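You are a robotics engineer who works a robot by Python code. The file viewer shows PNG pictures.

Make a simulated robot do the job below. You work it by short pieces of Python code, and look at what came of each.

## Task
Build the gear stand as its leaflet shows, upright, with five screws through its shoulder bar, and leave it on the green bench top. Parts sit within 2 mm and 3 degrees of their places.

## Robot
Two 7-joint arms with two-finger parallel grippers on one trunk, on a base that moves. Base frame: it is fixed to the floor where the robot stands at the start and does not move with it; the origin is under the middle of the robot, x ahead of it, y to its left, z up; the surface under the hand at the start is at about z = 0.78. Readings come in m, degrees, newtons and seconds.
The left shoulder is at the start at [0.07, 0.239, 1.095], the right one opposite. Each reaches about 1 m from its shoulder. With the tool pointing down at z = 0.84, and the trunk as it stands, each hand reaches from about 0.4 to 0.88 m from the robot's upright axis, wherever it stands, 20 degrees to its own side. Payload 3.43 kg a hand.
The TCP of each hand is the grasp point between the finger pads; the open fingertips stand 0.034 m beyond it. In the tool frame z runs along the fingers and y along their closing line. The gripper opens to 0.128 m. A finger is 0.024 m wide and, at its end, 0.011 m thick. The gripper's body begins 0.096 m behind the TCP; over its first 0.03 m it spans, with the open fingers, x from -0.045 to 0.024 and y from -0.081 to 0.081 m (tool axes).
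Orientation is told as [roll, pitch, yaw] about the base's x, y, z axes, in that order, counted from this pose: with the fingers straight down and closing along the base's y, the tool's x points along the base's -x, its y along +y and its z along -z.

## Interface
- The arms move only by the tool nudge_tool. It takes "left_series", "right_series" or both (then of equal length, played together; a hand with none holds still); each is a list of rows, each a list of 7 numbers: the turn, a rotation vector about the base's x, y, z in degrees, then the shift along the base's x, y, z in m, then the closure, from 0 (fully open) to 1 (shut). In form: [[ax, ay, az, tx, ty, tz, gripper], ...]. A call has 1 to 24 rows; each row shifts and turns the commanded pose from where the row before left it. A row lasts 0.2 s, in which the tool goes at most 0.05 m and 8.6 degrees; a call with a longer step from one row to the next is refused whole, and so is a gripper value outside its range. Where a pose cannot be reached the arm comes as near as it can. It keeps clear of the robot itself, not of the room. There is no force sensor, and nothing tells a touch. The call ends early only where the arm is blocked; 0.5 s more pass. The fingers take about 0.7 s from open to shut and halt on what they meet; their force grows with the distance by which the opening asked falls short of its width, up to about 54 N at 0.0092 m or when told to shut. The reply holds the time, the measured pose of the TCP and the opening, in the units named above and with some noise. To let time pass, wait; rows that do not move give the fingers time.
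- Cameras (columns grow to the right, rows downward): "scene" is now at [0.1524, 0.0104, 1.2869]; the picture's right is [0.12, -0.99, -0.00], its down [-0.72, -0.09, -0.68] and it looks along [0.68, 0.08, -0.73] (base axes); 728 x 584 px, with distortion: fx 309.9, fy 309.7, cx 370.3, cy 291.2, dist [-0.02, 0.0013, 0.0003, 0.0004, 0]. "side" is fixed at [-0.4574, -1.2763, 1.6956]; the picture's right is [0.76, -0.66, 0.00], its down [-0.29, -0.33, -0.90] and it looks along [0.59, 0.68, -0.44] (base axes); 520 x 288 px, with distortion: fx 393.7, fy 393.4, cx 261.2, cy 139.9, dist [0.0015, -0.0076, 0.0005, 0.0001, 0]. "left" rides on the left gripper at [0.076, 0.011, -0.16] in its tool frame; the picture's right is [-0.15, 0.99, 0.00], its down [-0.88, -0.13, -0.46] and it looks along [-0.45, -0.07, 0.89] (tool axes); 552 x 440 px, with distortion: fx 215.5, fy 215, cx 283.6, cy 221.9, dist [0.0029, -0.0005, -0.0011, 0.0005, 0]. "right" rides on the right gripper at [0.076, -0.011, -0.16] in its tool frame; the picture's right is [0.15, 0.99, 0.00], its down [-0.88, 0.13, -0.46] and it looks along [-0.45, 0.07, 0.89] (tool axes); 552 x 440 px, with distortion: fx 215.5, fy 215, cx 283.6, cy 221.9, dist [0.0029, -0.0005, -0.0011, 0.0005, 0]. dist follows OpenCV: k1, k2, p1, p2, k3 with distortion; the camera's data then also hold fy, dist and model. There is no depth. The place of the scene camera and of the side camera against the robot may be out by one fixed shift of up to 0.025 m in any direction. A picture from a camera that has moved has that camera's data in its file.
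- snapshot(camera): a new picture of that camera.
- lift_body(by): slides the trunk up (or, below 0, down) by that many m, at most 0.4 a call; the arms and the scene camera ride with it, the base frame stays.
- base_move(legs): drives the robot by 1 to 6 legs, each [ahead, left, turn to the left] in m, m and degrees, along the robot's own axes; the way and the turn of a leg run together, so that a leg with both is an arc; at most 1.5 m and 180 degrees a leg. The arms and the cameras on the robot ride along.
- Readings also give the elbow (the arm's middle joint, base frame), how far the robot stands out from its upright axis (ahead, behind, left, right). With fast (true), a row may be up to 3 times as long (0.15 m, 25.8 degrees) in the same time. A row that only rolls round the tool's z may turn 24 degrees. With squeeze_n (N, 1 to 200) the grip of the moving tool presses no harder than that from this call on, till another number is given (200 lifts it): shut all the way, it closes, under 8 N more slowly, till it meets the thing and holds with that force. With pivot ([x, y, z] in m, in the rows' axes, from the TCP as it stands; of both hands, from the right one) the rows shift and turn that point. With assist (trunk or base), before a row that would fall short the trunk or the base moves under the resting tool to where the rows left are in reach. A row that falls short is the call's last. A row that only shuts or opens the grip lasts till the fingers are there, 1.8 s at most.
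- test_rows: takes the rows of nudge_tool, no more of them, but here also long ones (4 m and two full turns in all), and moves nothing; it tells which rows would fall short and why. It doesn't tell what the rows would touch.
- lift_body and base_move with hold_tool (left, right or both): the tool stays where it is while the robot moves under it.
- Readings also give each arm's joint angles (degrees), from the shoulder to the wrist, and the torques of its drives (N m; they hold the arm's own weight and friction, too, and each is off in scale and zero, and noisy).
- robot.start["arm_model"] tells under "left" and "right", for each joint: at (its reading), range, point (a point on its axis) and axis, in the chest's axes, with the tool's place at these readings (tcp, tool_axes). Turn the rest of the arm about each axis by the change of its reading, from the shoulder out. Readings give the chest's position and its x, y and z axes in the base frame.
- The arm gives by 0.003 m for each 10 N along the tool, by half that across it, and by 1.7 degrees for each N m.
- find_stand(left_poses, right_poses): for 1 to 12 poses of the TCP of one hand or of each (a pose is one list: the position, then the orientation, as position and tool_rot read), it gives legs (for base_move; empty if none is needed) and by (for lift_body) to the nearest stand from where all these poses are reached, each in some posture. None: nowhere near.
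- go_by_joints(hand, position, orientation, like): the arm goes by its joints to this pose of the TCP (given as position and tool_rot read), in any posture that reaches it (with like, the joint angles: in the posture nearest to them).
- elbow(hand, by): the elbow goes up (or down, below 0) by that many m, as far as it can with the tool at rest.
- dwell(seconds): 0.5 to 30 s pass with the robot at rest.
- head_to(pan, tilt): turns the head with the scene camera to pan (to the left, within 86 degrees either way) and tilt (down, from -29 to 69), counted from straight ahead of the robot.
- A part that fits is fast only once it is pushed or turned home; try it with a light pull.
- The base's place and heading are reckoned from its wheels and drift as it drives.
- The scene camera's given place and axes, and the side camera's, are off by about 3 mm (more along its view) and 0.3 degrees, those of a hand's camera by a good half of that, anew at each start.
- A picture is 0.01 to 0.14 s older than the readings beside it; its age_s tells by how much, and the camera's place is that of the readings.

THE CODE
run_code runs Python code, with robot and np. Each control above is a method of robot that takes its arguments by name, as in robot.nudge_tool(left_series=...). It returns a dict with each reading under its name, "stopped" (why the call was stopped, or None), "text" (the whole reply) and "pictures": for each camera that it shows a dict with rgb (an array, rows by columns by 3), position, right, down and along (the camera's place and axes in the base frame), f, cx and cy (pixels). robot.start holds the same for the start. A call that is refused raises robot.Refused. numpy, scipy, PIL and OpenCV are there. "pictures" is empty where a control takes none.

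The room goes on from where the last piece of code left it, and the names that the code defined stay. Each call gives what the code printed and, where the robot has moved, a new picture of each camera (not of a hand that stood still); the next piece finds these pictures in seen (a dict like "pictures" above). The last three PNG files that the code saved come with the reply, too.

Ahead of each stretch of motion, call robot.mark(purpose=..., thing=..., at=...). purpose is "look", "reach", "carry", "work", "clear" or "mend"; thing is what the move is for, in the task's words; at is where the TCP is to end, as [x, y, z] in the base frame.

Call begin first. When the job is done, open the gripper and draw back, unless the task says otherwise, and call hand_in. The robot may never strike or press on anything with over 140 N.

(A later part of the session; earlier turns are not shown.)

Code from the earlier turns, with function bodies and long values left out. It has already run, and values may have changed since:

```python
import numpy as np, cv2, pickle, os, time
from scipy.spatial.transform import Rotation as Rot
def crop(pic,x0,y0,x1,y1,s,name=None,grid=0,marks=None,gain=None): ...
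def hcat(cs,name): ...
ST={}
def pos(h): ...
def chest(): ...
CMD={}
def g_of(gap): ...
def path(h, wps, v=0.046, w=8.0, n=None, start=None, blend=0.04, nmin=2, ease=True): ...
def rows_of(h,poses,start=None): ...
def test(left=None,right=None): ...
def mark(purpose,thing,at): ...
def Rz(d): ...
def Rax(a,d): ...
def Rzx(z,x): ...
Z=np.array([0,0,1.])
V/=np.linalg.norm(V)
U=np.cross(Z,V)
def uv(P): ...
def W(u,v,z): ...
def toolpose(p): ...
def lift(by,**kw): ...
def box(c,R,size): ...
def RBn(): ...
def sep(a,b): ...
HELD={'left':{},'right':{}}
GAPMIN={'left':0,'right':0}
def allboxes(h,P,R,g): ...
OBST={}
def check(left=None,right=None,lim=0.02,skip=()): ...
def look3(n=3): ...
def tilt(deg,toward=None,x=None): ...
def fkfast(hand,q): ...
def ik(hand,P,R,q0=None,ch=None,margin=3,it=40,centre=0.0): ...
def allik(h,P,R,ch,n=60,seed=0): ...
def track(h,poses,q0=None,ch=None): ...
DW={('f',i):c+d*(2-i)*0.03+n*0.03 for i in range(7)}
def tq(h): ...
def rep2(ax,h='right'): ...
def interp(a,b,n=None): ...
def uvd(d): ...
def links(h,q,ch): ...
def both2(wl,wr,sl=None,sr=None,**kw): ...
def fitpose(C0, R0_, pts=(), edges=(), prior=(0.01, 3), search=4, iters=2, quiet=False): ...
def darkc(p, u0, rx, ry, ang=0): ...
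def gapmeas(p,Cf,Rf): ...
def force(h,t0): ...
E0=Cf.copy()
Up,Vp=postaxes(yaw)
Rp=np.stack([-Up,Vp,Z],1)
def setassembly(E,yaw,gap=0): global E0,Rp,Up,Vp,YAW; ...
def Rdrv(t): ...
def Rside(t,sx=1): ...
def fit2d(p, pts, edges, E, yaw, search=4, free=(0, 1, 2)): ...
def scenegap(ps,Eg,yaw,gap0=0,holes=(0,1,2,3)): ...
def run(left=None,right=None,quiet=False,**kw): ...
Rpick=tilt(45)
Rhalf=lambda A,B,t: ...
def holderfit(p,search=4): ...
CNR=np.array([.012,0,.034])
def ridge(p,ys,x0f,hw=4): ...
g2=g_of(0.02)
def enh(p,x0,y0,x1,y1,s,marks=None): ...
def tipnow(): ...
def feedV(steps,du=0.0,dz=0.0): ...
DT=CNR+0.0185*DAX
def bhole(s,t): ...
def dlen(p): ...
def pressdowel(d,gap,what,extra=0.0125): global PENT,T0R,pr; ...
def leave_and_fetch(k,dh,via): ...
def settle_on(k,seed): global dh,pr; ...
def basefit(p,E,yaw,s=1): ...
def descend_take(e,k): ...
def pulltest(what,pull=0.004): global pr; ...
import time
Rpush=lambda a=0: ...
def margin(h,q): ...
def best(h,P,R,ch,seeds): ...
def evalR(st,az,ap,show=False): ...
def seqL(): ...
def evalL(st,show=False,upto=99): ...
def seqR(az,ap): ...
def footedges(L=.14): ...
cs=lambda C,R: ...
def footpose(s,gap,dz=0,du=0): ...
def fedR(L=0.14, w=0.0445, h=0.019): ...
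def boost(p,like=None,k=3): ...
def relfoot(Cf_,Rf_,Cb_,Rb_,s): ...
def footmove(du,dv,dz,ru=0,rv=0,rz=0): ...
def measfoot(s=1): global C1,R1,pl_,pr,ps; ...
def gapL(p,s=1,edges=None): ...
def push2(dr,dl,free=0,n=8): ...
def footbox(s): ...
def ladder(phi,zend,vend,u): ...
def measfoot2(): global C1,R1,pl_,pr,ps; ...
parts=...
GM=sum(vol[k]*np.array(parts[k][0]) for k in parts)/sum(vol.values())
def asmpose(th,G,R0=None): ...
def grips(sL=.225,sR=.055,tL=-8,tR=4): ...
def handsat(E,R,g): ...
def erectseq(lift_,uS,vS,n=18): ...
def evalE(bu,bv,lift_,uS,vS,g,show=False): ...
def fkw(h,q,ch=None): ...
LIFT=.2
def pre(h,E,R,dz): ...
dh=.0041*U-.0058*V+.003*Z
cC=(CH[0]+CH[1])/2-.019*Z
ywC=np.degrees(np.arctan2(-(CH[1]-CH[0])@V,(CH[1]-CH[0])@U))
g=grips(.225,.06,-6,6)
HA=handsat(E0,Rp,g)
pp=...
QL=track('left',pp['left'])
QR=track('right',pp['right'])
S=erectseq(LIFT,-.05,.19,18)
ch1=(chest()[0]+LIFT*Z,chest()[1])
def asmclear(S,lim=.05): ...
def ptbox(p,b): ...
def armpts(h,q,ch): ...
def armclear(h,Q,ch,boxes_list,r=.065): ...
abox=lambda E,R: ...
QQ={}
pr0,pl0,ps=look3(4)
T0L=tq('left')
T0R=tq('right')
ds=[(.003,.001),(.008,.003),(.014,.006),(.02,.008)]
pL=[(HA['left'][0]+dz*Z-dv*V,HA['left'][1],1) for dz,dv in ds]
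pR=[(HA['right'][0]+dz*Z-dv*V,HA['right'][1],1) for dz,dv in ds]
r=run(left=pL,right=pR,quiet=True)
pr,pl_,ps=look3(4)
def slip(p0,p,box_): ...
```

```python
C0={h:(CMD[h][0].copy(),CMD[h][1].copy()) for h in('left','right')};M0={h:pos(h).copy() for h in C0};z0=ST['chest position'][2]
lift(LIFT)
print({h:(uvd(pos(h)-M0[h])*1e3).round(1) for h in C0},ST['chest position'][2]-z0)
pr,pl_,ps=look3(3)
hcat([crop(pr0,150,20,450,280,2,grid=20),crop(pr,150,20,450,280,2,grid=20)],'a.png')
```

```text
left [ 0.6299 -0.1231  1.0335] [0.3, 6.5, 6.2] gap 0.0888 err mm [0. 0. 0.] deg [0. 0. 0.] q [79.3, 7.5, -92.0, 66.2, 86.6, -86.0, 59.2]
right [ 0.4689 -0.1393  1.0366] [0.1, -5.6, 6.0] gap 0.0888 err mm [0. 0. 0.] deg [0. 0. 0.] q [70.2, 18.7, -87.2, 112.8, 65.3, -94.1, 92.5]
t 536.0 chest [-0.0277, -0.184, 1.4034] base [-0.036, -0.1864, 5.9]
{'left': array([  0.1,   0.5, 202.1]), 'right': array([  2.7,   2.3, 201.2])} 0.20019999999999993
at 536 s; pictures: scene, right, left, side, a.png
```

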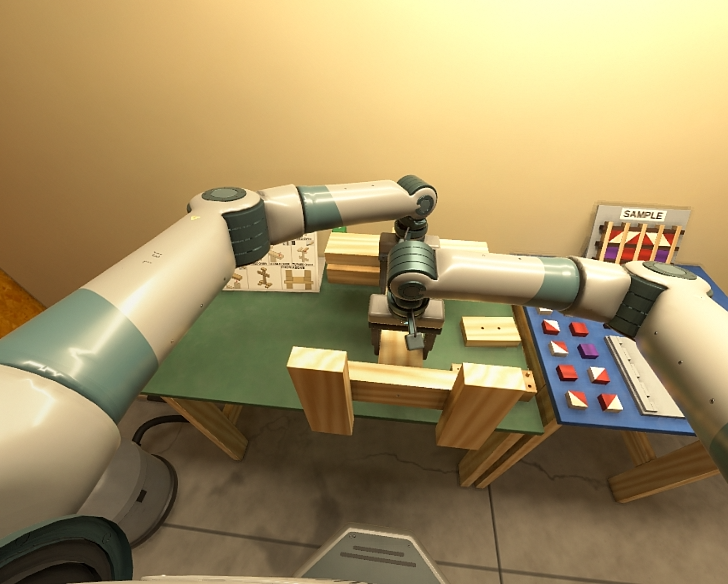

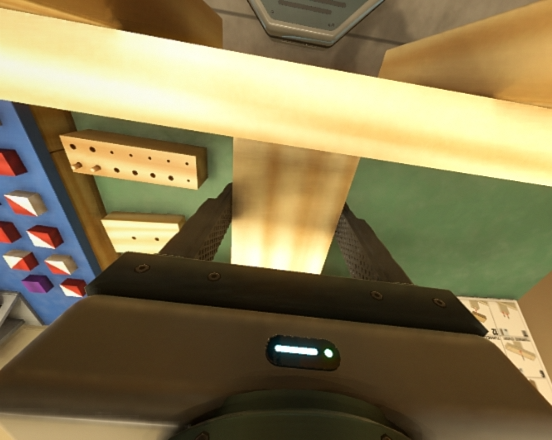

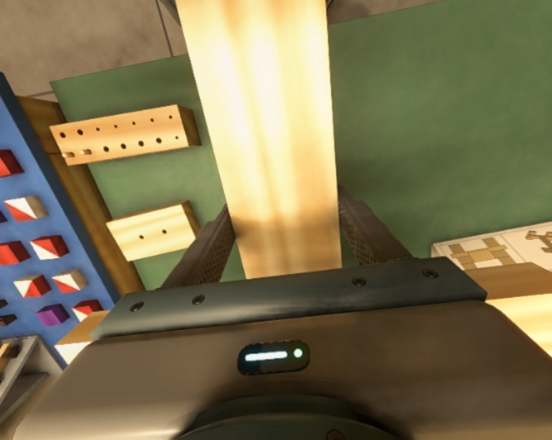

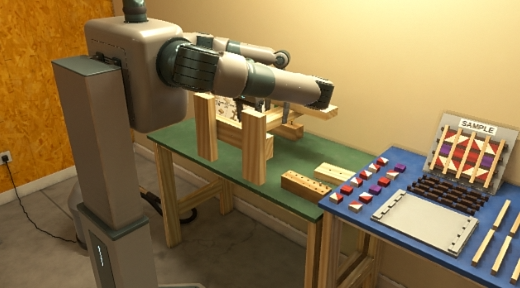

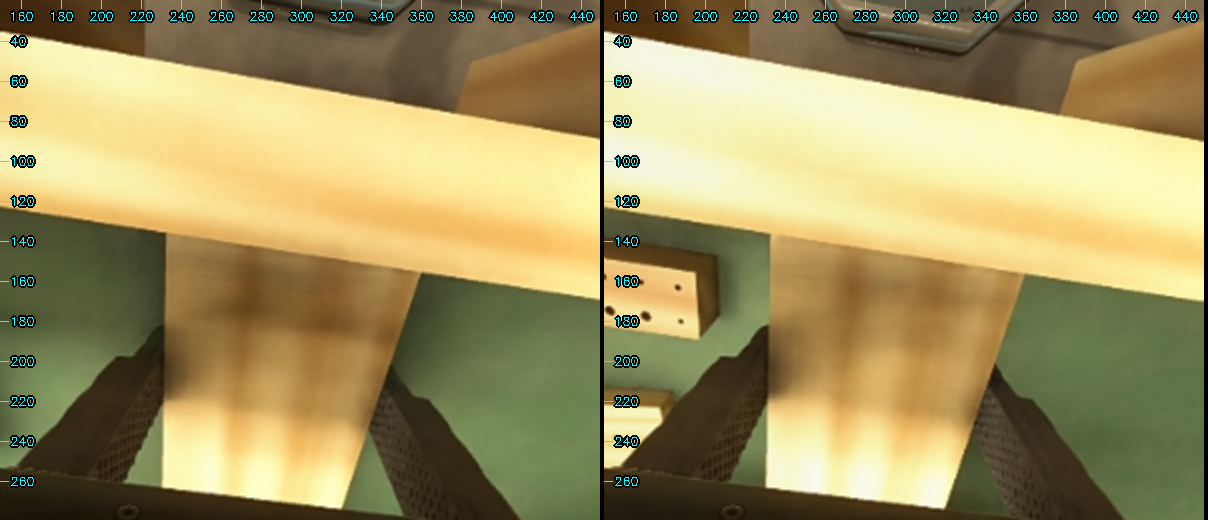

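```python
for h in C0: CMD[h]=(C0[h][0]+LIFT*Z,C0[h][1])
def erectpath(n=22,uS=-.05,vS=.19):
    G0=E0+Rp@GM+(.02+LIFT)*Z-.008*V;g0=uv(G0);S=[]
    sm=lambda a,b,x:np.clip((x-a)/(b-a),0,1)**2*(3-2*np.clip((x-a)/(b-a),0,1))
    w=np.minimum(1,np.minimum(np.arange(1,n+1),np.arange(n,0,-1))/3.5);ths=90*np.cumsum(w)/w.sum()
    for th in ths:
        need=.7765+.035+(GM[1]+.076)*np.sin(np.radians(th))+(.14+GM[2])*np.cos(np.radians(th))
        z=need+(g0[2]-(.7765+.035+.14+GM[2]))*(1-sm(0,45,th))
        z=max(z,g0[2]+(1.058-g0[2])*sm(0,45,th)) if th<53 else need
        R=Rz(-YAW*th/90*0)@Rax(Up,-th)@Rp;G=W(g0[0]+(uS-g0[0])*sm(3,60,th),g0[1]+(vS-GM[2]-g0[1])*sm(20,90,th),z);S.append((G-R@GM,R))
    return S
S=erectpath();print(np.round([uv(E+R@GM) for E,R in S[::3]],3));asmclear(S,.06)
pL=[handsat(E,R,g)['left']+(1,) for E,R in S];pR=[handsat(E,R,g)['right']+(1,) for E,R in S]
test(pL,pR);QL=track('left',pL);QR=track('right',pR)
for h,Q in(('left',QL),('right',QR)): armclear(h,Q,chest(),[abox(E,R) for E,R in S])
print(np.round(rows_of('right',pR[:3]),4))
```

```text
[[-0.164  0.109  1.029]
 [-0.155  0.109  1.051]
 [-0.122  0.111  1.056]
 [-0.081  0.124  1.057]
 [-0.053  0.144  1.059]
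 [-0.05   0.165  1.05 ]
 [-0.05   0.179  1.028]
 [-0.05   0.181  1.009]]
[(('footR', 'holder'), 24, 7), (('footL', 'bench'), 35, 14), (('footR', 'bench'), 35, 14)]
every row is in reach
left max err 0.0000 at 3 end [  73.   27. -119.  123.  -23. -103.  113.] min [  73.    8. -119.   69.  -23. -103.   61.] max [ 88.  32. -92. 127.  86. -81. 113.] step 7.0
right max err 0.0000 at 18 end [  57.  -11. -133.   69.  -23. -103.  131.] min [  57.  -11. -133.   69.  -23. -105.   94.] max [ 71.  19. -88. 122.  64. -94. 131.] step 6.0
left [('shoulder', 75, 21)]
right [('footR', 71, 0), ('footL', 100, 0), ('shoulder', 119, 21)]
[[ 0.1418 -1.3159 -0.     -0.0003 -0.      0.0029  1.    ]
 [ 0.2836 -2.6318  0.     -0.0005  0.      0.0047  1.    ]
 [ 0.4254 -3.9477 -0.     -0.0008  0.0022  0.0043  1.    ]]
at 536 s; pictures: scene, side
```

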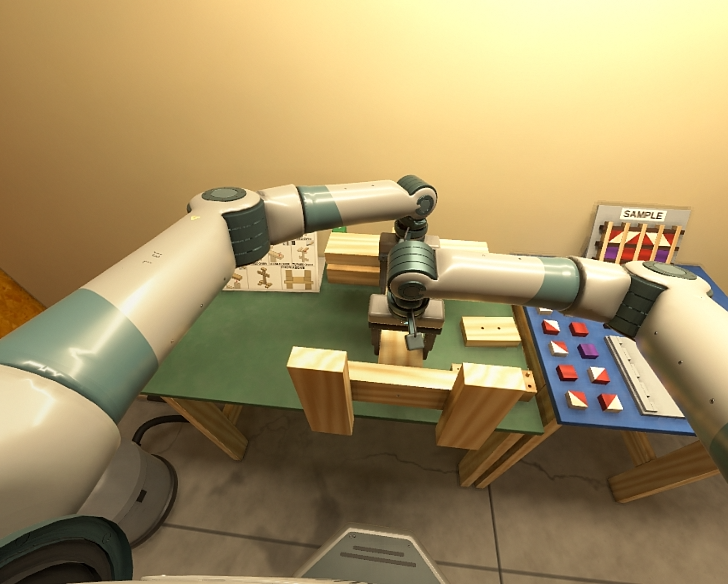

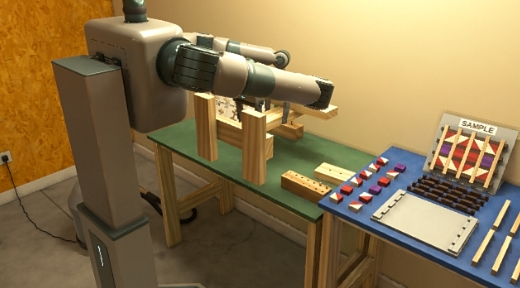

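```python
Ee,Re=S[-1]
ex=lambda h,d:(handsat(Ee,Re,g)[h][0]+d,handsat(Ee,Re,g)[h][1],1)
test(pL[::2]+[pL[-1],ex('left',-.033*Z),ex('left',-.033*Z-.07*V)],pR[::2]+[pR[-1],ex('right',-.033*Z),ex('right',-.033*Z-.07*V)])
r=run(left=pL,right=pR,quiet=True);print(r['stopped'],ST['left_joint angles'],ST['right_joint angles']);rep2(Z,'left');rep2(Z,'right')
pr,pl_,ps=look3(4)
hcat([crop(pr0,150,20,450,280,2,grid=20),crop(pr,150,20,450,280,2,grid=20)],'a.png')
```

```text
every row is in reach
None [72.1, 27.5, -118.5, 122.3, -24.7, -102.9, 112.0] [51.2, -5.9, -121.5, 69.9, -34.8, -98.8, 122.6]
t 540.9 tcp [-0.0499  0.1718  1.1083] lag uvz [-0.  -4.6  4.2] gap 0.0888 rot [-0.1 -0.6 -0. ] other [-0.0475  0.1685  0.9455] tq [25.68  1.11 13.54  5.37 -2.44 -1.38  0.1 ]
t 540.9 tcp [-0.0475  0.1685  0.9455] lag uvz [-2.4 -1.2  2. ] gap 0.0888 rot [-0.1  0.6  0.1] other [-0.0499  0.1718  1.1083] tq [ 34.33 -10.98   9.42   1.14  -5.05  -3.72   0.34]
at 541 s; pictures: scene, right, left, side, a.png
```

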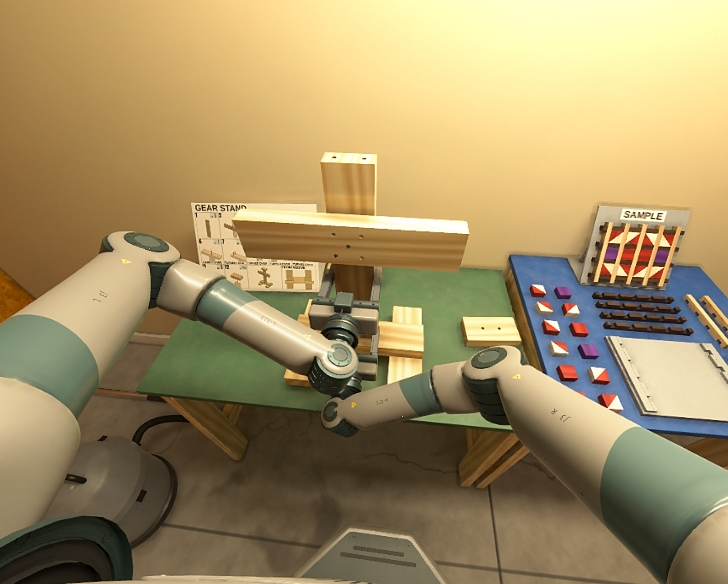

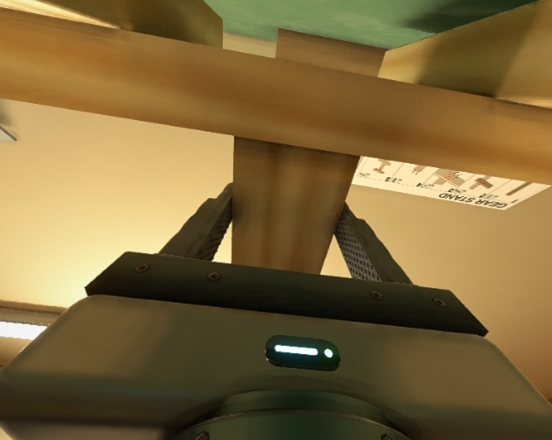

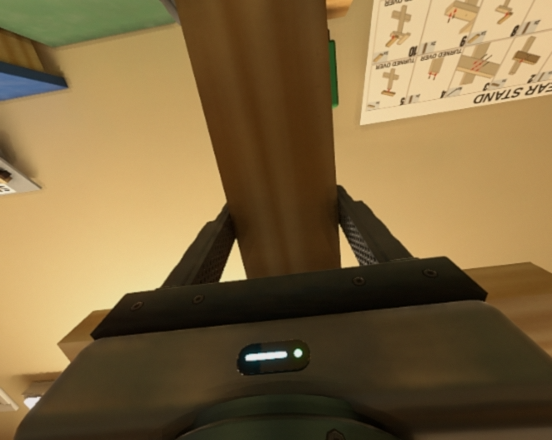

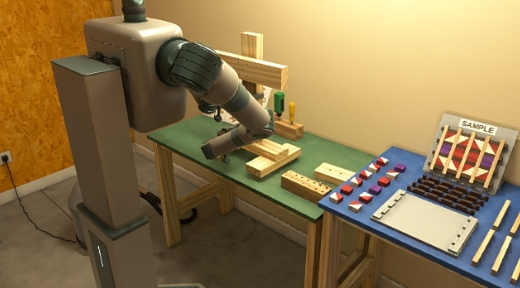

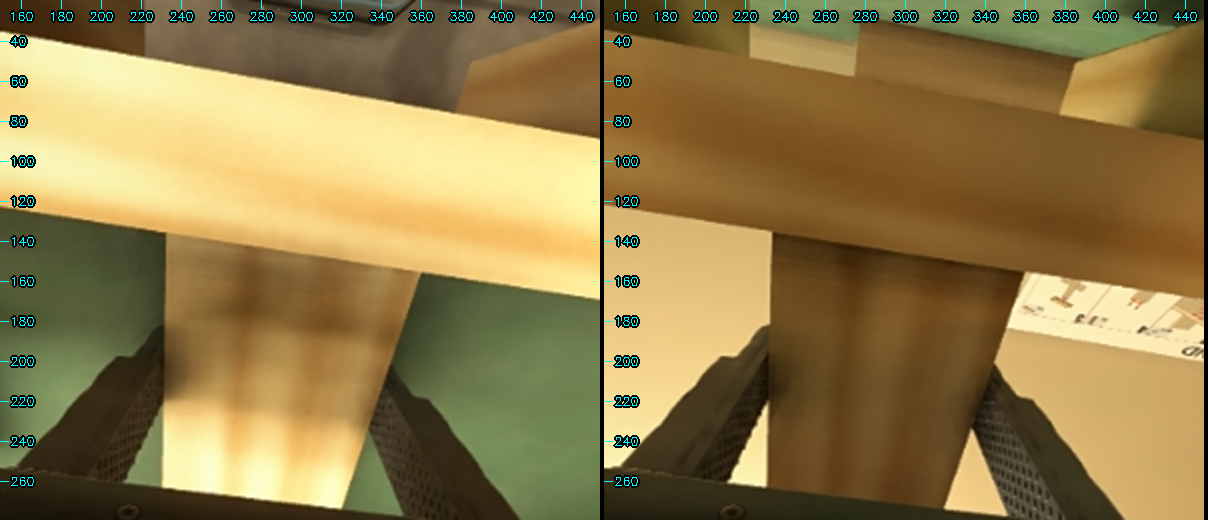

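```python
TL1,TR1=tq('left'),tq('right');PL,RL=CMD['left'];PR,RR=CMD['right']
mark('carry','gear stand down onto the green bench top',PR-.032*Z)
zs=[.004,.011,.018,.023,.0265,.029,.031,.033]
pL=[(PL-z*Z-.0025*V*min(1,z/.018),RL,1) for z in zs];pR=[(PR-z*Z+.0005*V*min(1,z/.018),RR,1) for z in zs]
r=run(left=pL,right=pR,quiet=True);print(r['stopped']);rep2(Z,'left');rep2(Z,'right');print(force('left',TL1),force('right',TR1))
pr,pl_,ps=look3(4)
crop(pr,100,0,552,160,2,'a.png',grid=20,gain=.8);
```

```text
None
t 542.8 tcp [-0.0497  0.1699  1.0845] lag uvz [-0.1 -5.2 -5. ] gap 0.0888 rot [ 0.1 -1.1  0.1] other [-0.0499  0.1692  0.9203] tq [16.09  0.57  6.49  6.23  0.85  1.45  0.25]
t 542.8 tcp [-0.0499  0.1692  0.9203] lag uvz [-0.  -1.5 -5.8] gap 0.0888 rot [0.  0.  0.1] other [-0.0497  0.1699  1.0845] tq [22.86 -9.48  6.39  1.02 -1.29 -0.47  0.27]
(array([ -3. ,  -2.8, -17.1]), array([ 0.08, -0.19, -0.59])) (array([  4.3,   0.8, -20.4]), array([ 0.14, -0.01, -0.42]))
at 543 s; pictures: scene, right, left, side, a.png
```

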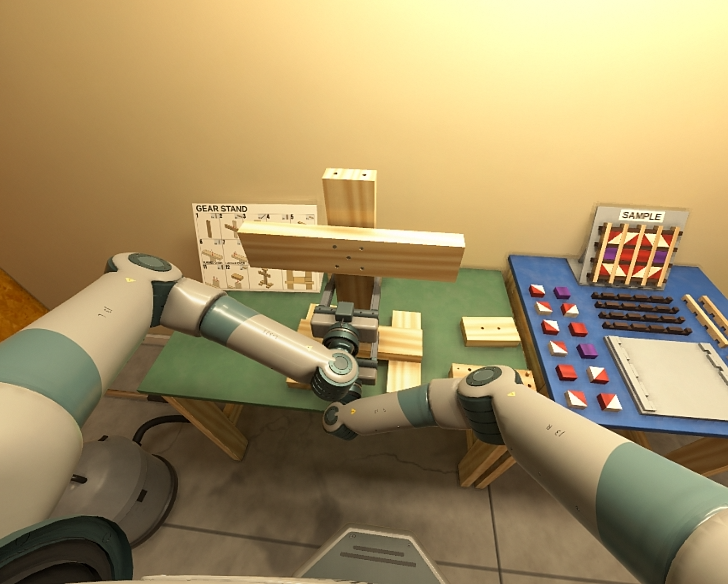

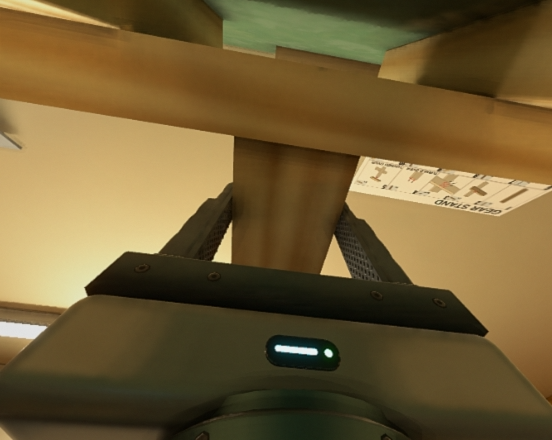

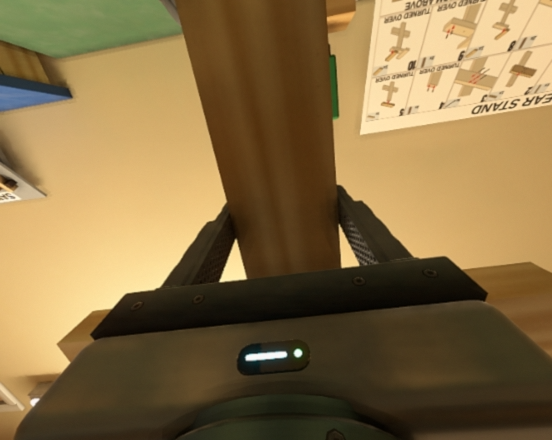

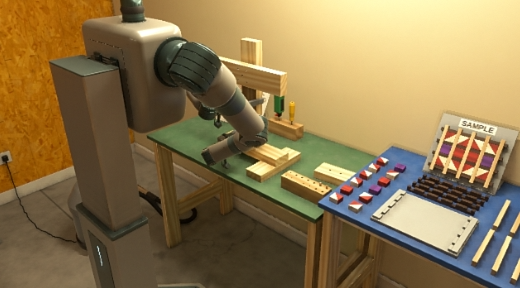

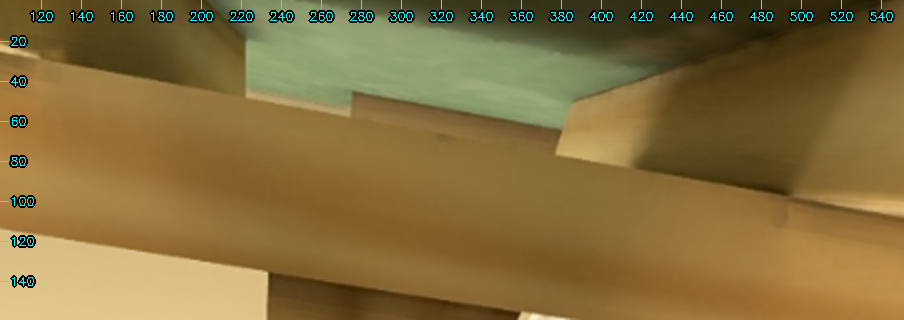

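```python
Rup0=Rax(Up,-90)@Rp
UE=[([-.2,.3855,.057],[.2,.3855,.057],24),([-.2,.2965,.057],[.2,.2965,.057],24),([-.21,.30,.057],[-.21,.38,.057]),([.21,.30,.057],[.21,.38,.057]),([-.0445,.4,.019],[-.0445,.48,.019]),([.0445,.4,.019],[.0445,.48,.019]),([-.04,.484,-.019],[.04,.484,-.019]),([-.04,.484,.019],[.04,.484,.019]),([-.2,.3855,.019],[-.06,.3855,.019]),([.06,.3855,.019],[.2,.3855,.019])]
hsS=[darkc(ps,u0,2.4,1.2,0) for u0 in[(336.3,174.5),(364,175.3)]];print(hsS)
ES,RS=fitpose(W(-.05,.191,.8525),Rup0,pts=[(ps,np.array([-.025,.484,0]),hsS[0]),(ps,np.array([.025,.484,0]),hsS[1])],edges=[(ps,)+e for e in UE],prior=(.01,.5),search=5,iters=3)
print(uv(ES),uv(ES+RS@[0,.484,0]),np.degrees(np.arctan2(-RS[:,2]@U,-RS[:,2]@V)))
crop(ps,300,155,400,200,10,'a.png',grid=10,marks=np.array(hsS),gain=.9)
def setstand(E,yaw):
    global EU,RU,YU,TOP
    EU=np.array(E);YU=yaw;RU=Rz(yaw)@Rax(U,-90)@RBn();TOP=EU+.484*Z
    for k,(c,sz) in parts.items(): OBST[k]=box(EU+RU@c,RU,sz)
setstand(W(-.05,.191,.8525),-.5)
```

```text
[array([335.1391, 173.1925]), array([363.834 , 174.4299])]
fit shift(body) mm [-0.9  0.3 -2.5] turn(body) deg [ 0.63  0.33 -0.24] pts [[-0.1, -0.6], [0.0, -0.5]] edges [(24, -0.45), (24, -0.07), (14, -0.4), (14, 0.5), (14, -0.12), (14, -0.11), (14, 0.44), (14, 0.41), (13, -0.49), (14, -0.46)]
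[-0.0491  0.1935  0.8528] [-0.0511  0.1882  1.3368] -0.18781401090125924
at 543 s; pictures: a.png
```

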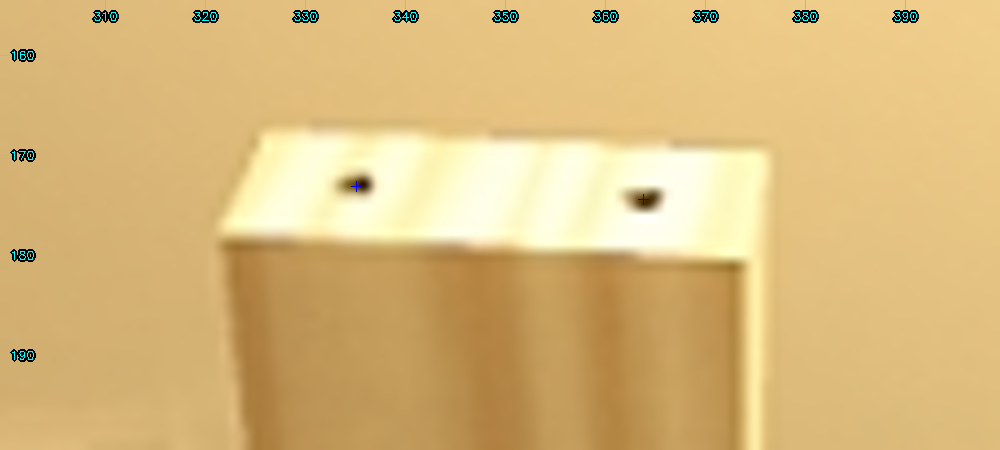

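```python
ch=chest();qR0=np.array(ST['right_joint angles']);qL0=np.array(ST['left_joint angles'])
Rsd=lambda t:tilt(t,-U)   # left hand pointing to the right, camera below
def walk(h,q,seq,ch,show=True,cur=None):
    cur=cur or fkw(h,q,ch);Q=[];em=0
    for n,P,R in seq:
        for p in interp(cur,(P,R)):
            q,e=ik(h,p[0],p[1],q,ch,margin=3,it=20);Q.append(q);em=max(em,e)
        cur=(P,R)
        if show: print(' ',n,q.round(0).astype(int),round(e*1e3,1),links(h,q,ch))
    Q=np.array(Q);return q,em,min(margin(h,x) for x in Q),np.abs(np.diff(Q,axis=0)).max(1).sum(),Q
PR,RR=CMD['right'];PL,RL=CMD['left']
k=('f',5);Pp=W(*DW[k])+dh+0.0012*Z-Rpick@CNR
hT=lambda s:TOP+s*.025*(Rz(YU)@U)+.003*Z
for yw in(0,30):
  Rt_=Rz(yw)@Rpick;print('yaw',yw)
  seq=[('back',PR-.06*V+.01*Z,RR),('via',W(-.3,.03,.96),tilt(65)),('pick+',Pp+.05*Z,Rpick),('pick',Pp,Rpick),('up',Pp+.1*Z,Rpick),('via',W(-.42,.08,1.3),Rpick),('via',W(-.25,.14,1.41),Rt_),('ins',hT(1)+.006*Z-Rt_@DT,Rt_),('in',hT(1)-.014*Z-Rt_@DT,Rt_),('via',W(-.25,.14,1.41),Rt_),('via',W(-.42,.08,1.3),Rpick),('pick',Pp-.03*U,Rpick),('via',W(-.42,.08,1.3),Rpick),('ins',hT(-1)+.006*Z-Rt_@DT,Rt_)]
  o=walk('right',qR0,seq,ch);print(o[1:4]);qR1=o[0]
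Lv=(W(.10,.19,1.45),Rsd(60))
seq=[('back',PL-.075*V+.005*Z,RL),('via',W(.1,.05,1.28),Rhalf(RL,Lv[1],.45)),('view',)+Lv]
o=walk('left',qL0,seq,ch);print(o[1:4]);qL1=o[0]
```

```text
yaw 0
  back [  45   -5 -120   71  -41 -102  121] 0.0 [[-0.32, -0.1, 1.09], [-0.05, -0.13, 0.9]]
  via [  55   33 -121  126  -26 -100  113] 0.1 [[-0.6, -0.1, 1.18], [-0.3, -0.18, 1.06]]
  pick+ [  72   55 -125  117   -4  -56  110] 0.1 [[-0.73, -0.15, 1.31], [-0.48, -0.06, 1.09]]
  pick [  66   52 -125  110   -9  -54  115] 0.0 [[-0.71, -0.14, 1.28], [-0.48, -0.06, 1.04]]
  up [  78   58 -126  123    2  -58  106] 0.0 [[-0.74, -0.15, 1.34], [-0.48, -0.06, 1.14]]
  via [ 123   59 -115  141   59  -73   87] 14.4 [[-0.74, -0.18, 1.53], [-0.42, -0.07, 1.47]]
  via [ 128   30 -105  124   74  -77   95] 0.0 [[-0.58, -0.08, 1.63], [-0.25, -0.03, 1.58]]
  ins [ 123    0 -102   97   76  -79   99] 0.0 [[-0.36, -0.03, 1.63], [-0.03, 0.01, 1.56]]
  in [ 121   -1 -104   98   74  -78  101] 0.1 [[-0.35, -0.02, 1.62], [-0.03, 0.01, 1.54]]
  via [ 128   30 -105  124   74  -77   95] 0.0 [[-0.58, -0.08, 1.64], [-0.25, -0.03, 1.58]]
  via [ 124   58 -117  141   59  -72   88] 14.4 [[-0.74, -0.18, 1.53], [-0.42, -0.07, 1.47]]
  pick [  69   54 -128  108  -11  -51  117] 0.0 [[-0.72, -0.15, 1.29], [-0.51, -0.06, 1.04]]
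  via [ 126   58 -119  141   58  -70   89] 14.4 [[-0.74, -0.18, 1.54], [-0.42, -0.07, 1.47]]
  ins [ 124    6 -105  104   76  -77  100] 0.0 [[-0.4, -0.03, 1.64], [-0.08, 0.01, 1.56]]
(np.float64(0.0162828032413273), 3.0, np.float64(503.3640733162292))
yaw 30
  back [  45   -5 -120   71  -41 -102  121] 0.0 [[-0.32, -0.1, 1.09], [-0.05, -0.13, 0.9]]
  via [  55   33 -121  126  -26 -100  113] 0.1 [[-0.6, -0.1, 1.18], [-0.3, -0.18, 1.06]]
  pick+ [  72   55 -125  117   -4  -56  110] 0.1 [[-0.73, -0.15, 1.31], [-0.48, -0.06, 1.09]]
  pick [  66   52 -125  110   -9  -54  115] 0.0 [[-0.71, -0.14, 1.28], [-0.48, -0.06, 1.04]]
  up [  78   58 -126  123    2  -58  106] 0.0 [[-0.74, -0.15, 1.34], [-0.48, -0.06, 1.14]]
  via [ 123   59 -115  141   59  -73   87] 14.4 [[-0.74, -0.18, 1.53], [-0.42, -0.07, 1.47]]
  via [ 127   42 -106  124   80  -54   60] 0.1 [[-0.65, -0.12, 1.6], [-0.33, -0.0, 1.58]]
  ins [ 122   11 -104  104   75  -56   73] 0.0 [[-0.45, -0.02, 1.62], [-0.12, 0.03, 1.56]]
  in [ 120   11 -105  105   72  -55   75] 0.2 [[-0.44, -0.02, 1.61], [-0.12, 0.03, 1.54]]
  via [ 127   42 -107  124   80  -54   60] 0.0 [[-0.65, -0.12, 1.6], [-0.33, -0.0, 1.58]]
  via [ 125   58 -118  141   58  -71   88] 14.4 [[-0.74, -0.18, 1.54], [-0.42, -0.07, 1.47]]
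  pick [  69   54 -129  108  -11  -51  118] 0.0 [[-0.72, -0.15, 1.29], [-0.51, -0.06, 1.04]]
  via [ 127   57 -121  141   58  -70   89] 14.4 [[-0.74, -0.18, 1.55], [-0.42, -0.07, 1.47]]
  ins [ 124   18 -107  109   76  -53   72] 0.0 [[-0.49, -0.04, 1.63], [-0.17, 0.03, 1.56]]
(np.float64(0.016282561943674487), 3.0, np.float64(491.50328237269))
  back [  63   27 -119  128  -33 -111  107] 0.0 [[0.26, -0.04, 1.21], [-0.05, -0.15, 1.11]]
  via [ 129   84 -144  141    6  -15   73] 19.4 [[0.52, -0.31, 1.42], [0.26, -0.11, 1.34]]
  view [ 118   54 -110   79  161  -72  -72] 0.0 [[0.42, -0.13, 1.52], [0.3, 0.19, 1.57]]
(np.float64(0.0379126550240045), 3.0, np.float64(306.91160408553327))
at 543 s; pictures: none, as the robot has not moved
```

```python
A=allik('left',*Lv,ch,n=80);A=A[A[:,5]<0];A=A[np.argsort(A[:,0])]
for q in A[::3]: print(q.round(0),links('left',q,ch))
rs=np.random.RandomState(0);res=[]
for it in range(150):
    P1=W(rs.uniform(0,.3),rs.uniform(.05,.1),rs.uniform(1.08,1.3));R1_=Rz(-rs.uniform(0,50))@tilt(rs.uniform(40,95))
    P2=W(rs.uniform(.2,.33),rs.uniform(.08,.22),rs.uniform(1.25,1.42));R2_=Rz(-rs.uniform(30,90))@tilt(rs.uniform(40,90))
    o=walk('left',qL0,[('b',PL-.06*V+.005*Z,RL),('v',P1,R1_),('v',P2,R2_),('view',)+Lv],ch,show=False)
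    if o[1]<.001: res.append((o[3]-3*min(o[2],12),o[2],o[3],P1,R1_,P2,R2_,o[0]))
res.sort(key=lambda x:x[0])
for x in res[:6]: print(round(x[1]),round(x[2]),uv(x[3]).round(2),uvd(x[4][:,2]).round(2),uv(x[5]).round(2),uvd(x[6][:,2]).round(2),x[7].round(0))
```

```text
[ -40.  142.   20.   79. -161.  -72. -101.] [[0.34, -0.14, 1.65], [0.3, 0.19, 1.57]]
[  69.   31.   -9.   79.  104. -112.  -37.] [[0.3, -0.02, 1.3], [0.3, 0.19, 1.57]]
[  71.   37.  -20.   79.  111. -104.  -40.] [[0.34, -0.04, 1.32], [0.3, 0.19, 1.57]]
[  73.   40.  -25.   79.  114. -101.  -41.] [[0.35, -0.05, 1.33], [0.3, 0.19, 1.57]]
[ 78.  46. -39.  79. 123. -93. -46.] [[0.38, -0.07, 1.36], [0.3, 0.19, 1.57]]
[ 84.  50. -52.  79. 130. -87. -50.] [[0.4, -0.08, 1.4], [0.3, 0.19, 1.57]]
[ 92.  53. -67.  79. 138. -82. -55.] [[0.41, -0.1, 1.43], [0.3, 0.19, 1.57]]
[112.  54. -99.  79. 155. -74. -67.] [[0.42, -0.12, 1.5], [0.3, 0.19, 1.57]]
5 188 [0.13 0.06 1.1 ] [-0.6   0.69 -0.41] [0.31 0.18 1.32] [-0.72  0.56 -0.41] [ 119.   53. -112.   79.  -18.   72.  107.]
3 193 [0.07 0.08 1.13] [-0.51  0.78 -0.37] [0.26 0.16 1.3 ] [-0.83  0.26 -0.49] [ 127.   51. -126.   79.   -8.   70.  100.]
3 197 [0.13 0.09 1.11] [-0.21  0.86 -0.47] [0.25 0.17 1.31] [-0.91  0.28 -0.31] [ 129.   49. -131.   79.   -5.   70.   97.]
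6 207 [0.01 0.1  1.08] [-0.15  0.95 -0.28] [0.21 0.2  1.37] [-0.91  0.03 -0.42] [ 120.   53. -113.   79.  -17.   72.  107.]
3 207 [0.2  0.08 1.19] [-0.67  0.67 -0.33] [0.31 0.18 1.26] [-0.75  0.18 -0.63] [ 124.   52. -122.   79.  -12.   71.  103.]
5 216 [0.02 0.06 1.09] [-0.72  0.65 -0.23] [0.33 0.15 1.39] [-0.67  0.51 -0.53] [101.  55. -81.  79. -35.  78. 120.]
at 543 s; pictures: none, as the robot has not moved
```

```python
qL1=np.array([119,53,-112,79,-18,72,107.]);qL1,_=ik('left',*Lv,qL1,ch)
qR1=np.array([122,14,-104,104,75,-56,73.])
Uc=Rz(ywC)@U;Us=Rz(YU)@U
def capframe(x,y): return np.stack([x,y,np.cross(x,y)],1)
s60,c60=np.sin(np.radians(60)),.5
GLc=(np.array([-.006,.007,0]),Rzx([s60,-c60,0],[-c60,-s60,0]))
def GRc(b,sx): b=np.radians(b);return (np.array([.058,-.0195-.012*abs(np.sin(b)),0]),Rzx([np.sin(b),np.cos(b),0],[sx*np.cos(b),-sx*np.sin(b),0]))
at=lambda C,R,G:(C+R@G[0],R@G[1])
Rend=capframe(-Us,Z);Cend=TOP+(.019+.003)*Z
picks={}
for sx in(1,-1):
  for ex_ in(1,-1):
    for b in(0,20,-20):
        Rc0=capframe(ex_*Uc,-Z);P,R=at(cC,Rc0,GRc(b,sx))
        o=walk('right',qR1,[('v',W(-.36,.2,1.33),Rhalf(fkw('right',qR1)[1],R,.5)),('p+',P+.1*Z,R),('p',P,R)],ch,show=False)
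        print(sx,ex_,b,round(o[1],4),round(o[2]),round(o[3]),o[0].round(0));picks[sx,ex_,b]=(o,Rc0,P,R)
```

```text
1 1 0 0.0002 27 109 [  67.   11. -112.   29.  102.  -57.  104.]
1 1 20 0.0029 8 122 [  63.    9. -103.   10.  125.  -64.   74.]
1 1 -20 0.0002 24 120 [  67.    3. -119.   26.   86.  -64.  119.]
1 -1 0 0.005 5 180 [  63.   11. -109.    7.  111.  -61. -100.]
1 -1 20 0.0001 18 154 [  66.    9. -122.   20.   94.  -59.  -73.]
1 -1 -20 0.1729 3 206 [  62.   17.  -99.   16.  127.  -68. -116.]
-1 1 0 0.0002 27 151 [  67.   11. -114.   29.  104.  -57.  -76.]
-1 1 20 0.003 8 185 [  62.    9. -100.   10.  122.  -64. -105.]
-1 1 -20 0.0002 21 144 [  68.    2. -125.   26.   92.  -63.  -61.]
-1 -1 0 0.005 5 128 [  63.   11. -108.    7.  110.  -61.   80.]
-1 -1 20 0.0001 18 124 [  65.   10. -118.   20.   89.  -60.  107.]
-1 -1 -20 0.04 3 134 [  60.    7. -102.    5.  132.  -74.   56.]
at 543 s; pictures: none, as the robot has not moved
```

```python
def evalH(key,Ch,Rh_,show=False):
    o0,Rc0,P,R=picks[key];GR=GRc(key[2],key[0]);q=o0[0]
    Pr,Rr_=at(Ch,Rh_,GR);Pl,Rl=at(Ch,Rh_,GLc)
    a=walk('right',q,[('up',P+.12*Z,R),('v',W(-.38,.22,1.25),Rhalf(R,Rr_,.55)),('h',Pr,Rr_),('back',Pr-.07*Rr_[:,2],Rr_)],ch,show)
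    if a[1]>.001: return None
    b=walk('left',qL1,[('pre',Pl-.08*Rl[:,2],Rl),('h',Pl,Rl),('hov',)+at(Cend+.03*Z,Rend,GLc),('end',)+at(Cend,Rend,GLc)],ch,show)
    if b[1]>.001: return None
    Rt_=Rz(40)@tilt(35)
    c=walk('right',a[0],[('press',Cend+.019*Z-.02*U-Rt_@CNR,Rt_)],ch,show)
    if c[1]>.001: return None
    return min(a[2],b[2],c[2]),a[3]+c[3],b[3],a,b,c
res=[];rs=np.random.RandomState(1);t0=time.time()
base_=[capframe(V,U),capframe(Z,U),capframe(-Z,U),capframe((V+Z)/2**.5,U),capframe((V-Z)/2**.5,U)]
for it in range(260):
    key=[(1,1,0),(1,1,-20),(-1,1,0),(-1,-1,20),(1,-1,20)][rs.randint(5)]
    Rh_=Rot.from_rotvec(rs.normal(0,.4,3)).as_matrix()@base_[rs.randint(5)];Ch=W(rs.uniform(-.22,-.05),rs.uniform(.12,.25),rs.uniform(1.45,1.52))
    o=evalH(key,Ch,Rh_)
    if o: res.append((o[1]+o[2]-4*min(o[0],20),key,Ch,Rh_,o))
res.sort(key=lambda x:x[0]);print(len(res),time.time()-t0)
for x in res[:10]: print(round(x[0]),x[1],uv(x[2]).round(2),'x',uvd(x[3][:,0]).round(2),'y',uvd(x[3][:,1]).round(2),np.round(x[4][:3]))
```

```text
61 33.561758041381836
228 (-1, 1, 0) [-0.15  0.16  1.47] x [0.04 0.14 0.99] y [ 0.92  0.37 -0.09] [ 14. 153. 132.]
237 (-1, 1, 0) [-0.05  0.22  1.45] x [0.04 0.26 0.97] y [ 0.92  0.37 -0.13] [ 11. 142. 137.]
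261 (1, 1, -20) [-0.19  0.13  1.51] x [-0.04 -0.17  0.98] y [ 1.   -0.04  0.03] [ 16. 175. 149.]
265 (-1, 1, 0) [-0.1   0.16  1.45] x [0.18 0.19 0.97] y [ 0.98  0.01 -0.18] [ 10. 148. 159.]
277 (-1, 1, 0) [-0.19  0.15  1.47] x [-0.21  0.47  0.86] y [0.92 0.39 0.01] [ 10. 166. 152.]
279 (1, 1, -20) [-0.07  0.12  1.46] x [-0.43  0.08  0.9 ] y [0.9  0.11 0.42] [ 11. 210. 114.]
282 (1, 1, 0) [-0.07  0.15  1.48] x [-0.33 -0.4   0.85] y [0.93 0.04 0.38] [  3. 189. 105.]
287 (1, 1, 0) [-0.18  0.21  1.47] x [ 0.3  -0.22  0.93] y [ 0.94 -0.11 -0.33] [ 11. 153. 179.]
291 (1, 1, 0) [-0.09  0.23  1.51] x [-0.59  0.06  0.81] y [0.81 0.02 0.59] [  3. 218.  85.]
295 (1, 1, 0) [-0.17  0.14  1.49] x [-0.46 -0.55  0.7 ] y [ 0.86 -0.06  0.51] [  3. 201. 105.]
at 543 s; pictures: none, as the robot has not moved
```

```python
HELD['left'].clear();HELD['right'].clear();GAPMIN['left']=GAPMIN['right']=0
Rv=Rz(-62)@tilt(68);fw=Rz(-62)@V;camv=TOP-.275*fw+.125*Z;Lv=(camv-Rv@[.076,.011,-.16],Rv);print(uv(Lv[0]))
PL,RL=CMD['left'];PR,RR=CMD['right'];gO2=g_of(.108)
sL=(PL+.004*Z+.003*V,RL,gO2);sR=(PR+.005*Z+.001*V,RR,gO2)
k=('f',5);Pp=W(*DW[k])+dh+0.0012*Z-Rpick@CNR
wl=[(PL-.065*V+.006*Z,RL,gO2),(W(.07,.07,1.11),Rz(-28)@tilt(68),.7),(W(.17,.07,1.28),Rz(-48)@tilt(62),1),(Lv[0],Lv[1],1)]
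wr=[(PR-.065*V+.012*Z,RR,gO2),(W(-.2,.06,.95),tilt(78),.6),(W(-.38,.07,.95),tilt(55),g2),(Pp+.06*Z-.02*V,Rpick,g2),(Pp+.022*Z-.001*V,)]
pL,pR=both2(wl,wr,sL,sR,blend=.025);pL=[sL[:2]+(1,),sL]+pL;pR=[sR[:2]+(1,),sR]+pR
check(pL,pR,frm=2,lim=.035);test(pL,pR);QL=track('left',pL);QR=track('right',pR)
allb=lambda:{k:v for k,v in OBST.items() if k in('post','shoulder','basebar','footL','footR','holder','blue','leaf','cap')}
armclear('left',QL,chest(),[allb()]*len(QL));armclear('right',QR,chest(),[allb()]*len(QR))
```

```text
[0.0315 0.1352 1.472 ]
rows 20 near: r.tip+1/post 9@3, l.tip+1/post 9@2, r.tip-1/post 10@2, l.tip-1/post 10@2, r.fin+1/post 11@2, r.fin-1/post 11@2, r.tip+1/dwf5 13@19, r.tip-1/dwf5 13@19, r.tip-1/dwf6 13@19, l.fin+1/post 13@2, l.fin-1/post 13@2, l.tip+1/shoulder 21@9, r.cam/bench 22@2, r.tip+1/holder 26@19, r.tip-1/holder 26@19
every row is in reach
left max err 0.0002 at 11 end [ 134.   63. -121.  117.  139.  -26.  -31.] min [  65.   28. -144.  117.  -32. -107.  -31.] max [ 141.   89. -116.  140.  139.  -16.  111.] step 58.0
right max err 0.0001 at 0 end [  69.   54. -124.  113.   -7.  -55.  112.] min [  45.   -7. -125.   61.  -41. -106.  111.] max [  71.   56. -119.  125.   -5.  -55.  125.] step 9.0
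Traceback (most recent call last):
  File "code311", line 11, in <module>
    armclear('left',QL,chest(),[allb()]*len(QL));armclear('right',QR,chest(),[allb()]*len(QR))
    ~~~~~~~~^^^^^^^^^^^^^^^^^^^^^^^^^^^^^^^^^^^^
  File "code299", line 9, in armclear
    d=min(ptbox(p,b) for p in A)-r
      ~~~^^^^^^^^^^^^^^^^^^^^^^^
  File "code299", line 9, in <genexpr>
    d=min(ptbox(p,b) for p in A)-r
          ~~~~~^^^^^
  File "code299", line 1, in ptbox
    def ptbox(p,b): d=np.abs(b[1].T@(p-b[0]))-b[2];return np.linalg.norm(np.clip(d,0,None))
                             ~^^^
TypeError: 'function' object is not subscriptable
at 543 s; pictures: scene, side
```

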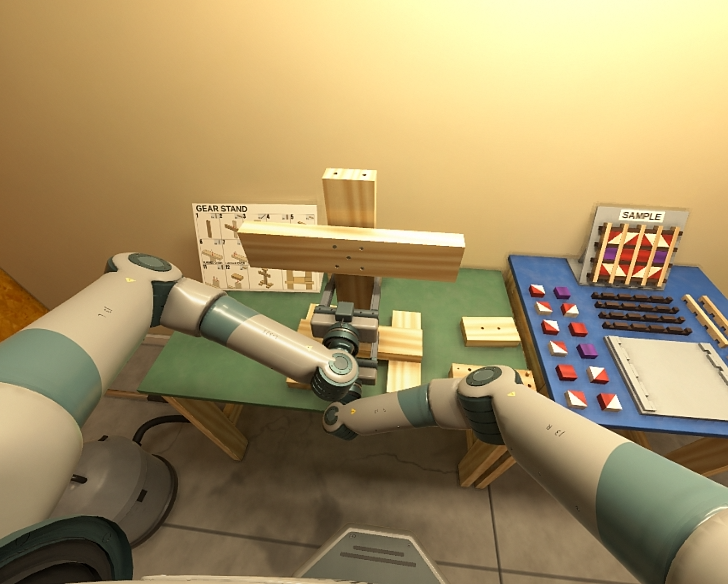

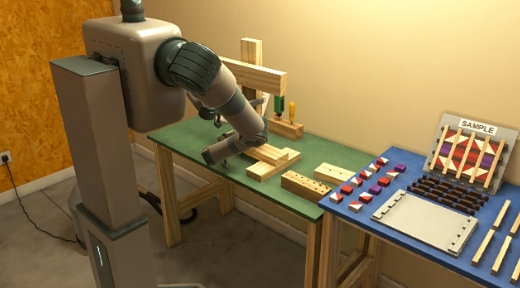

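```python
ob_=lambda v:v() if callable(v) else v
allb=lambda:{k:ob_(v) for k,v in OBST.items() if k in('post','shoulder','basebar','footL','footR','holder','blue','leaf','cap')}
def handclear(h,pl,names):
    m=9
    for p in pl:
        for n,b in allboxes(h,p[0],p[1],p[2]).items():
            for k_ in names: m=min(m,sep(b,ob_(OBST[k_])))
    return m
def qtrack(h,pl,q,ch):
    Q=[q];em=0
    for p in pl: q,e=ik(h,p[0],p[1],q,ch,margin=3,it=20);Q.append(q);em=max(em,e)
    return np.array(Q),em
res=[];rs=np.random.RandomState(2);t0=time.time()
for it in range(160):
    yv=rs.uniform(65,85);Rv=Rz(-yv)@tilt(66);camv=TOP-.28*(Rz(-yv)@V)+.125*Z;Lv=(camv-Rv@[.076,.011,-.16],Rv)
    w=[(PL-.055*V+.006*Z,RL,gO2),(W(rs.uniform(.04,.2),rs.uniform(.07,.12),rs.uniform(1.04,1.12)),Rz(-rs.uniform(15,50))@tilt(rs.uniform(55,88)),.8),(W(rs.uniform(.21,.31),rs.uniform(.12,.24),rs.uniform(1.15,1.35)),Rz(-rs.uniform(40,85))@tilt(rs.uniform(55,85)),1),(Lv[0],Lv[1],1)]
    p_=path('left',w,start=sL,blend=.025);Q,em=qtrack('left',p_,qL0,ch)
    if em>.001: continue
    st=np.abs(np.diff(Q,axis=0)).max(1);mg=min(margin('left',q) for q in Q)
    res.append((st.sum()+3*st.max()-5*min(mg,14),mg,st.max(),st.sum(),yv,w,p_,Q))
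res.sort(key=lambda x:x[0]);print(len(res),time.time()-t0)
for x in res[:8]: print(np.round(x[:5]),len(x[6]),[uv(w[0]).round(2) for w in x[5][1:3]],x[7][-1].round(0),round(handclear('left',x[6][3:],['shoulder','post'])*1e3))
```

```text
71 14.578909158706665
[154.   9.  16. 153.  72.] 22 [array([0.05, 0.08, 1.12]), array([0.21, 0.22, 1.21])] [ 126.   62. -114.  106.  -27.   40.  129.] -25
[163.   9.  16. 163.  75.] 22 [array([0.06, 0.12, 1.08]), array([0.26, 0.18, 1.33])] [ 121.   61. -108.  103.  -28.   45.  128.] -31
[169.   6.  14. 154.  71.] 22 [array([0.05, 0.11, 1.07]), array([0.22, 0.15, 1.23])] [ 132.   61. -121.  108.  -24.   37.  128.] -28
[170.   7.  15. 158.  76.] 20 [array([0.05, 0.08, 1.12]), array([0.21, 0.15, 1.2 ])] [ 128.   59. -119.  102.  -19.   44.  121.] -26
[176.   9.  18. 169.  84.] 20 [array([0.14, 0.1 , 1.11]), array([0.27, 0.23, 1.21])] [ 120.   57. -110.   93.  -17.   56.  115.] -5
[179.   9.  18. 167.  73.] 21 [array([0.05, 0.11, 1.1 ]), array([0.28, 0.24, 1.24])] [108.  63. -89. 106. -42.  47. 142.] -20
[183.   9.  18. 172.  71.] 20 [array([0.13, 0.1 , 1.07]), array([0.24, 0.14, 1.28])] [ 130.   61. -119.  107.  -25.   38.  129.] -5
[183.   7.  18. 165.  80.] 21 [array([0.16, 0.11, 1.05]), array([0.25, 0.19, 1.16])] [ 120.   59. -109.   98.  -22.   50.  121.] 14
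at 543 s; pictures: none, as the robot has not moved
```

```python
res=[];rs=np.random.RandomState(3);t0=time.time()
for it in range(140):
    yv=rs.uniform(70,85);Rv=Rz(-yv)@tilt(66);camv=TOP-.28*(Rz(-yv)@V)+.125*Z;Lv=(camv-Rv@[.076,.011,-.16],Rv)
    w=[(PL-.055*V+.004*Z,RL,gO2),(W(rs.uniform(.08,.2),rs.uniform(.08,.11),rs.uniform(1.06,1.1)),Rz(-rs.uniform(25,50))@tilt(rs.uniform(60,88)),.8),(W(rs.uniform(.24,.28),rs.uniform(.13,.22),rs.uniform(1.12,1.18)),Rz(-rs.uniform(50,75))@tilt(rs.uniform(60,85)),1),(W(rs.uniform(.2,.25),rs.uniform(.15,.22),rs.uniform(1.29,1.34)),Rz(-rs.uniform(60,80))@tilt(rs.uniform(60,78)),1),(Lv[0],Lv[1],1)]
    p_=path('left',w,start=sL,blend=.025);Q,em=qtrack('left',p_,qL0,ch)
    if em>.001: continue
    st=np.abs(np.diff(Q,axis=0)).max(1);mg=min(margin('left',q) for q in Q)
    res.append((st.sum()+3*st.max()-5*min(mg,14),mg,st.max(),st.sum(),yv,w,p_,Q,Lv))
res.sort(key=lambda x:x[0]);print(len(res),time.time()-t0)
for x in res[:8]: print(np.round(x[:5]),len(x[6]),[uv(w[0]).round(2) for w in x[5][1:4]],x[7][-1].round(0),round(handclear('left',x[6][4:],['shoulder','post'])*1e3))
```

```text
17 13.495816230773926
[220.  10.  28. 184.  82.] 20 [array([0.13, 0.1 , 1.08]), array([0.25, 0.17, 1.15]), array([0.22, 0.18, 1.31])] [102.  59. -83.  95. -34.  59. 129.] 30
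[225.   8.  20. 205.  81.] 22 [array([0.16, 0.1 , 1.1 ]), array([0.28, 0.14, 1.18]), array([0.22, 0.19, 1.31])] [109.  60. -93.  96. -30.  55. 127.] 26
[237.   8.  26. 202.  80.] 23 [array([0.14, 0.09, 1.06]), array([0.27, 0.16, 1.17]), array([0.22, 0.19, 1.32])] [ 98.  59. -77.  97. -40.  58. 135.] 36
[263.   8.  27. 222.  73.] 23 [array([0.1, 0.1, 1.1]), array([0.27, 0.15, 1.12]), array([0.21, 0.22, 1.33])] [109.  63. -90. 105. -40.  47. 140.] 29
[265.   8.  29. 220.  73.] 22 [array([0.17, 0.1 , 1.08]), array([0.26, 0.22, 1.17]), array([0.25, 0.18, 1.32])] [104.  63. -83. 105. -44.  49. 144.] 29
[276.  10.  36. 215.  78.] 21 [array([0.15, 0.11, 1.06]), array([0.26, 0.16, 1.16]), array([0.24, 0.19, 1.31])] [ 97.  60. -76.  99. -42.  57. 138.] 37
[307.   7.  36. 234.  74.] 21 [array([0.17, 0.09, 1.09]), array([0.26, 0.18, 1.17]), array([0.23, 0.17, 1.32])] [103.  62. -82. 104. -43.  51. 141.] 29
[308.   7.  39. 226.  76.] 22 [array([0.13, 0.09, 1.1 ]), array([0.25, 0.17, 1.15]), array([0.2 , 0.16, 1.34])] [ 97.  61. -74. 102. -45.  55. 142.] 20
at 543 s; pictures: none, as the robot has not moved
```

```python
x=res[1];wl=x[5];Lv=x[8]
pL,pR=both2(wl,wr,sL,sR,blend=.025);pL=[sL[:2]+(1,),sL]+pL;pR=[sR[:2]+(1,),sR]+pR
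check(pL,pR,frm=2,lim=.035);test(pL,pR);QL=track('left',pL);QR=track('right',pR)
armclear('left',QL,chest(),[allb()]*len(QL));armclear('right',QR,chest(),[allb()]*len(QR))
```

```text
rows 24 near: l.tip-1/post 8@3, r.tip+1/post 8@4, l.tip+1/post 9@2, r.tip-1/post 10@2, r.fin+1/post 10@2, r.fin-1/post 10@2, r.tip+1/dwf5 13@23, r.tip-1/dwf5 13@23, r.tip-1/dwf6 13@23, l.fin+1/post 13@2, l.fin-1/post 13@2, r.cam/bench 22@2, l.tip-1/shoulder 26@11, r.tip+1/holder 26@23, r.tip-1/holder 26@23, l.tip+1/shoulder 35@11
every row is in reach
left max err 0.0002 at 12 end [109.  60. -93.  96. -30.  55. 127.] min [  65.   28. -139.   85.  -33. -105.   87.] max [109.  82. -93. 134. -21.  63. 127.] step 20.0
right max err 0.0002 at 2 end [  69.   54. -124.  113.   -7.  -55.  112.] min [  45.   -7. -125.   61.  -41. -106.  111.] max [  71.   56. -119.  125.   -6.  -55.  125.] step 7.0
left [('shoulder', 91, 0)]
right [('footR', 101, 0), ('footL', 103, 0)]
at 543 s; pictures: scene, side
```

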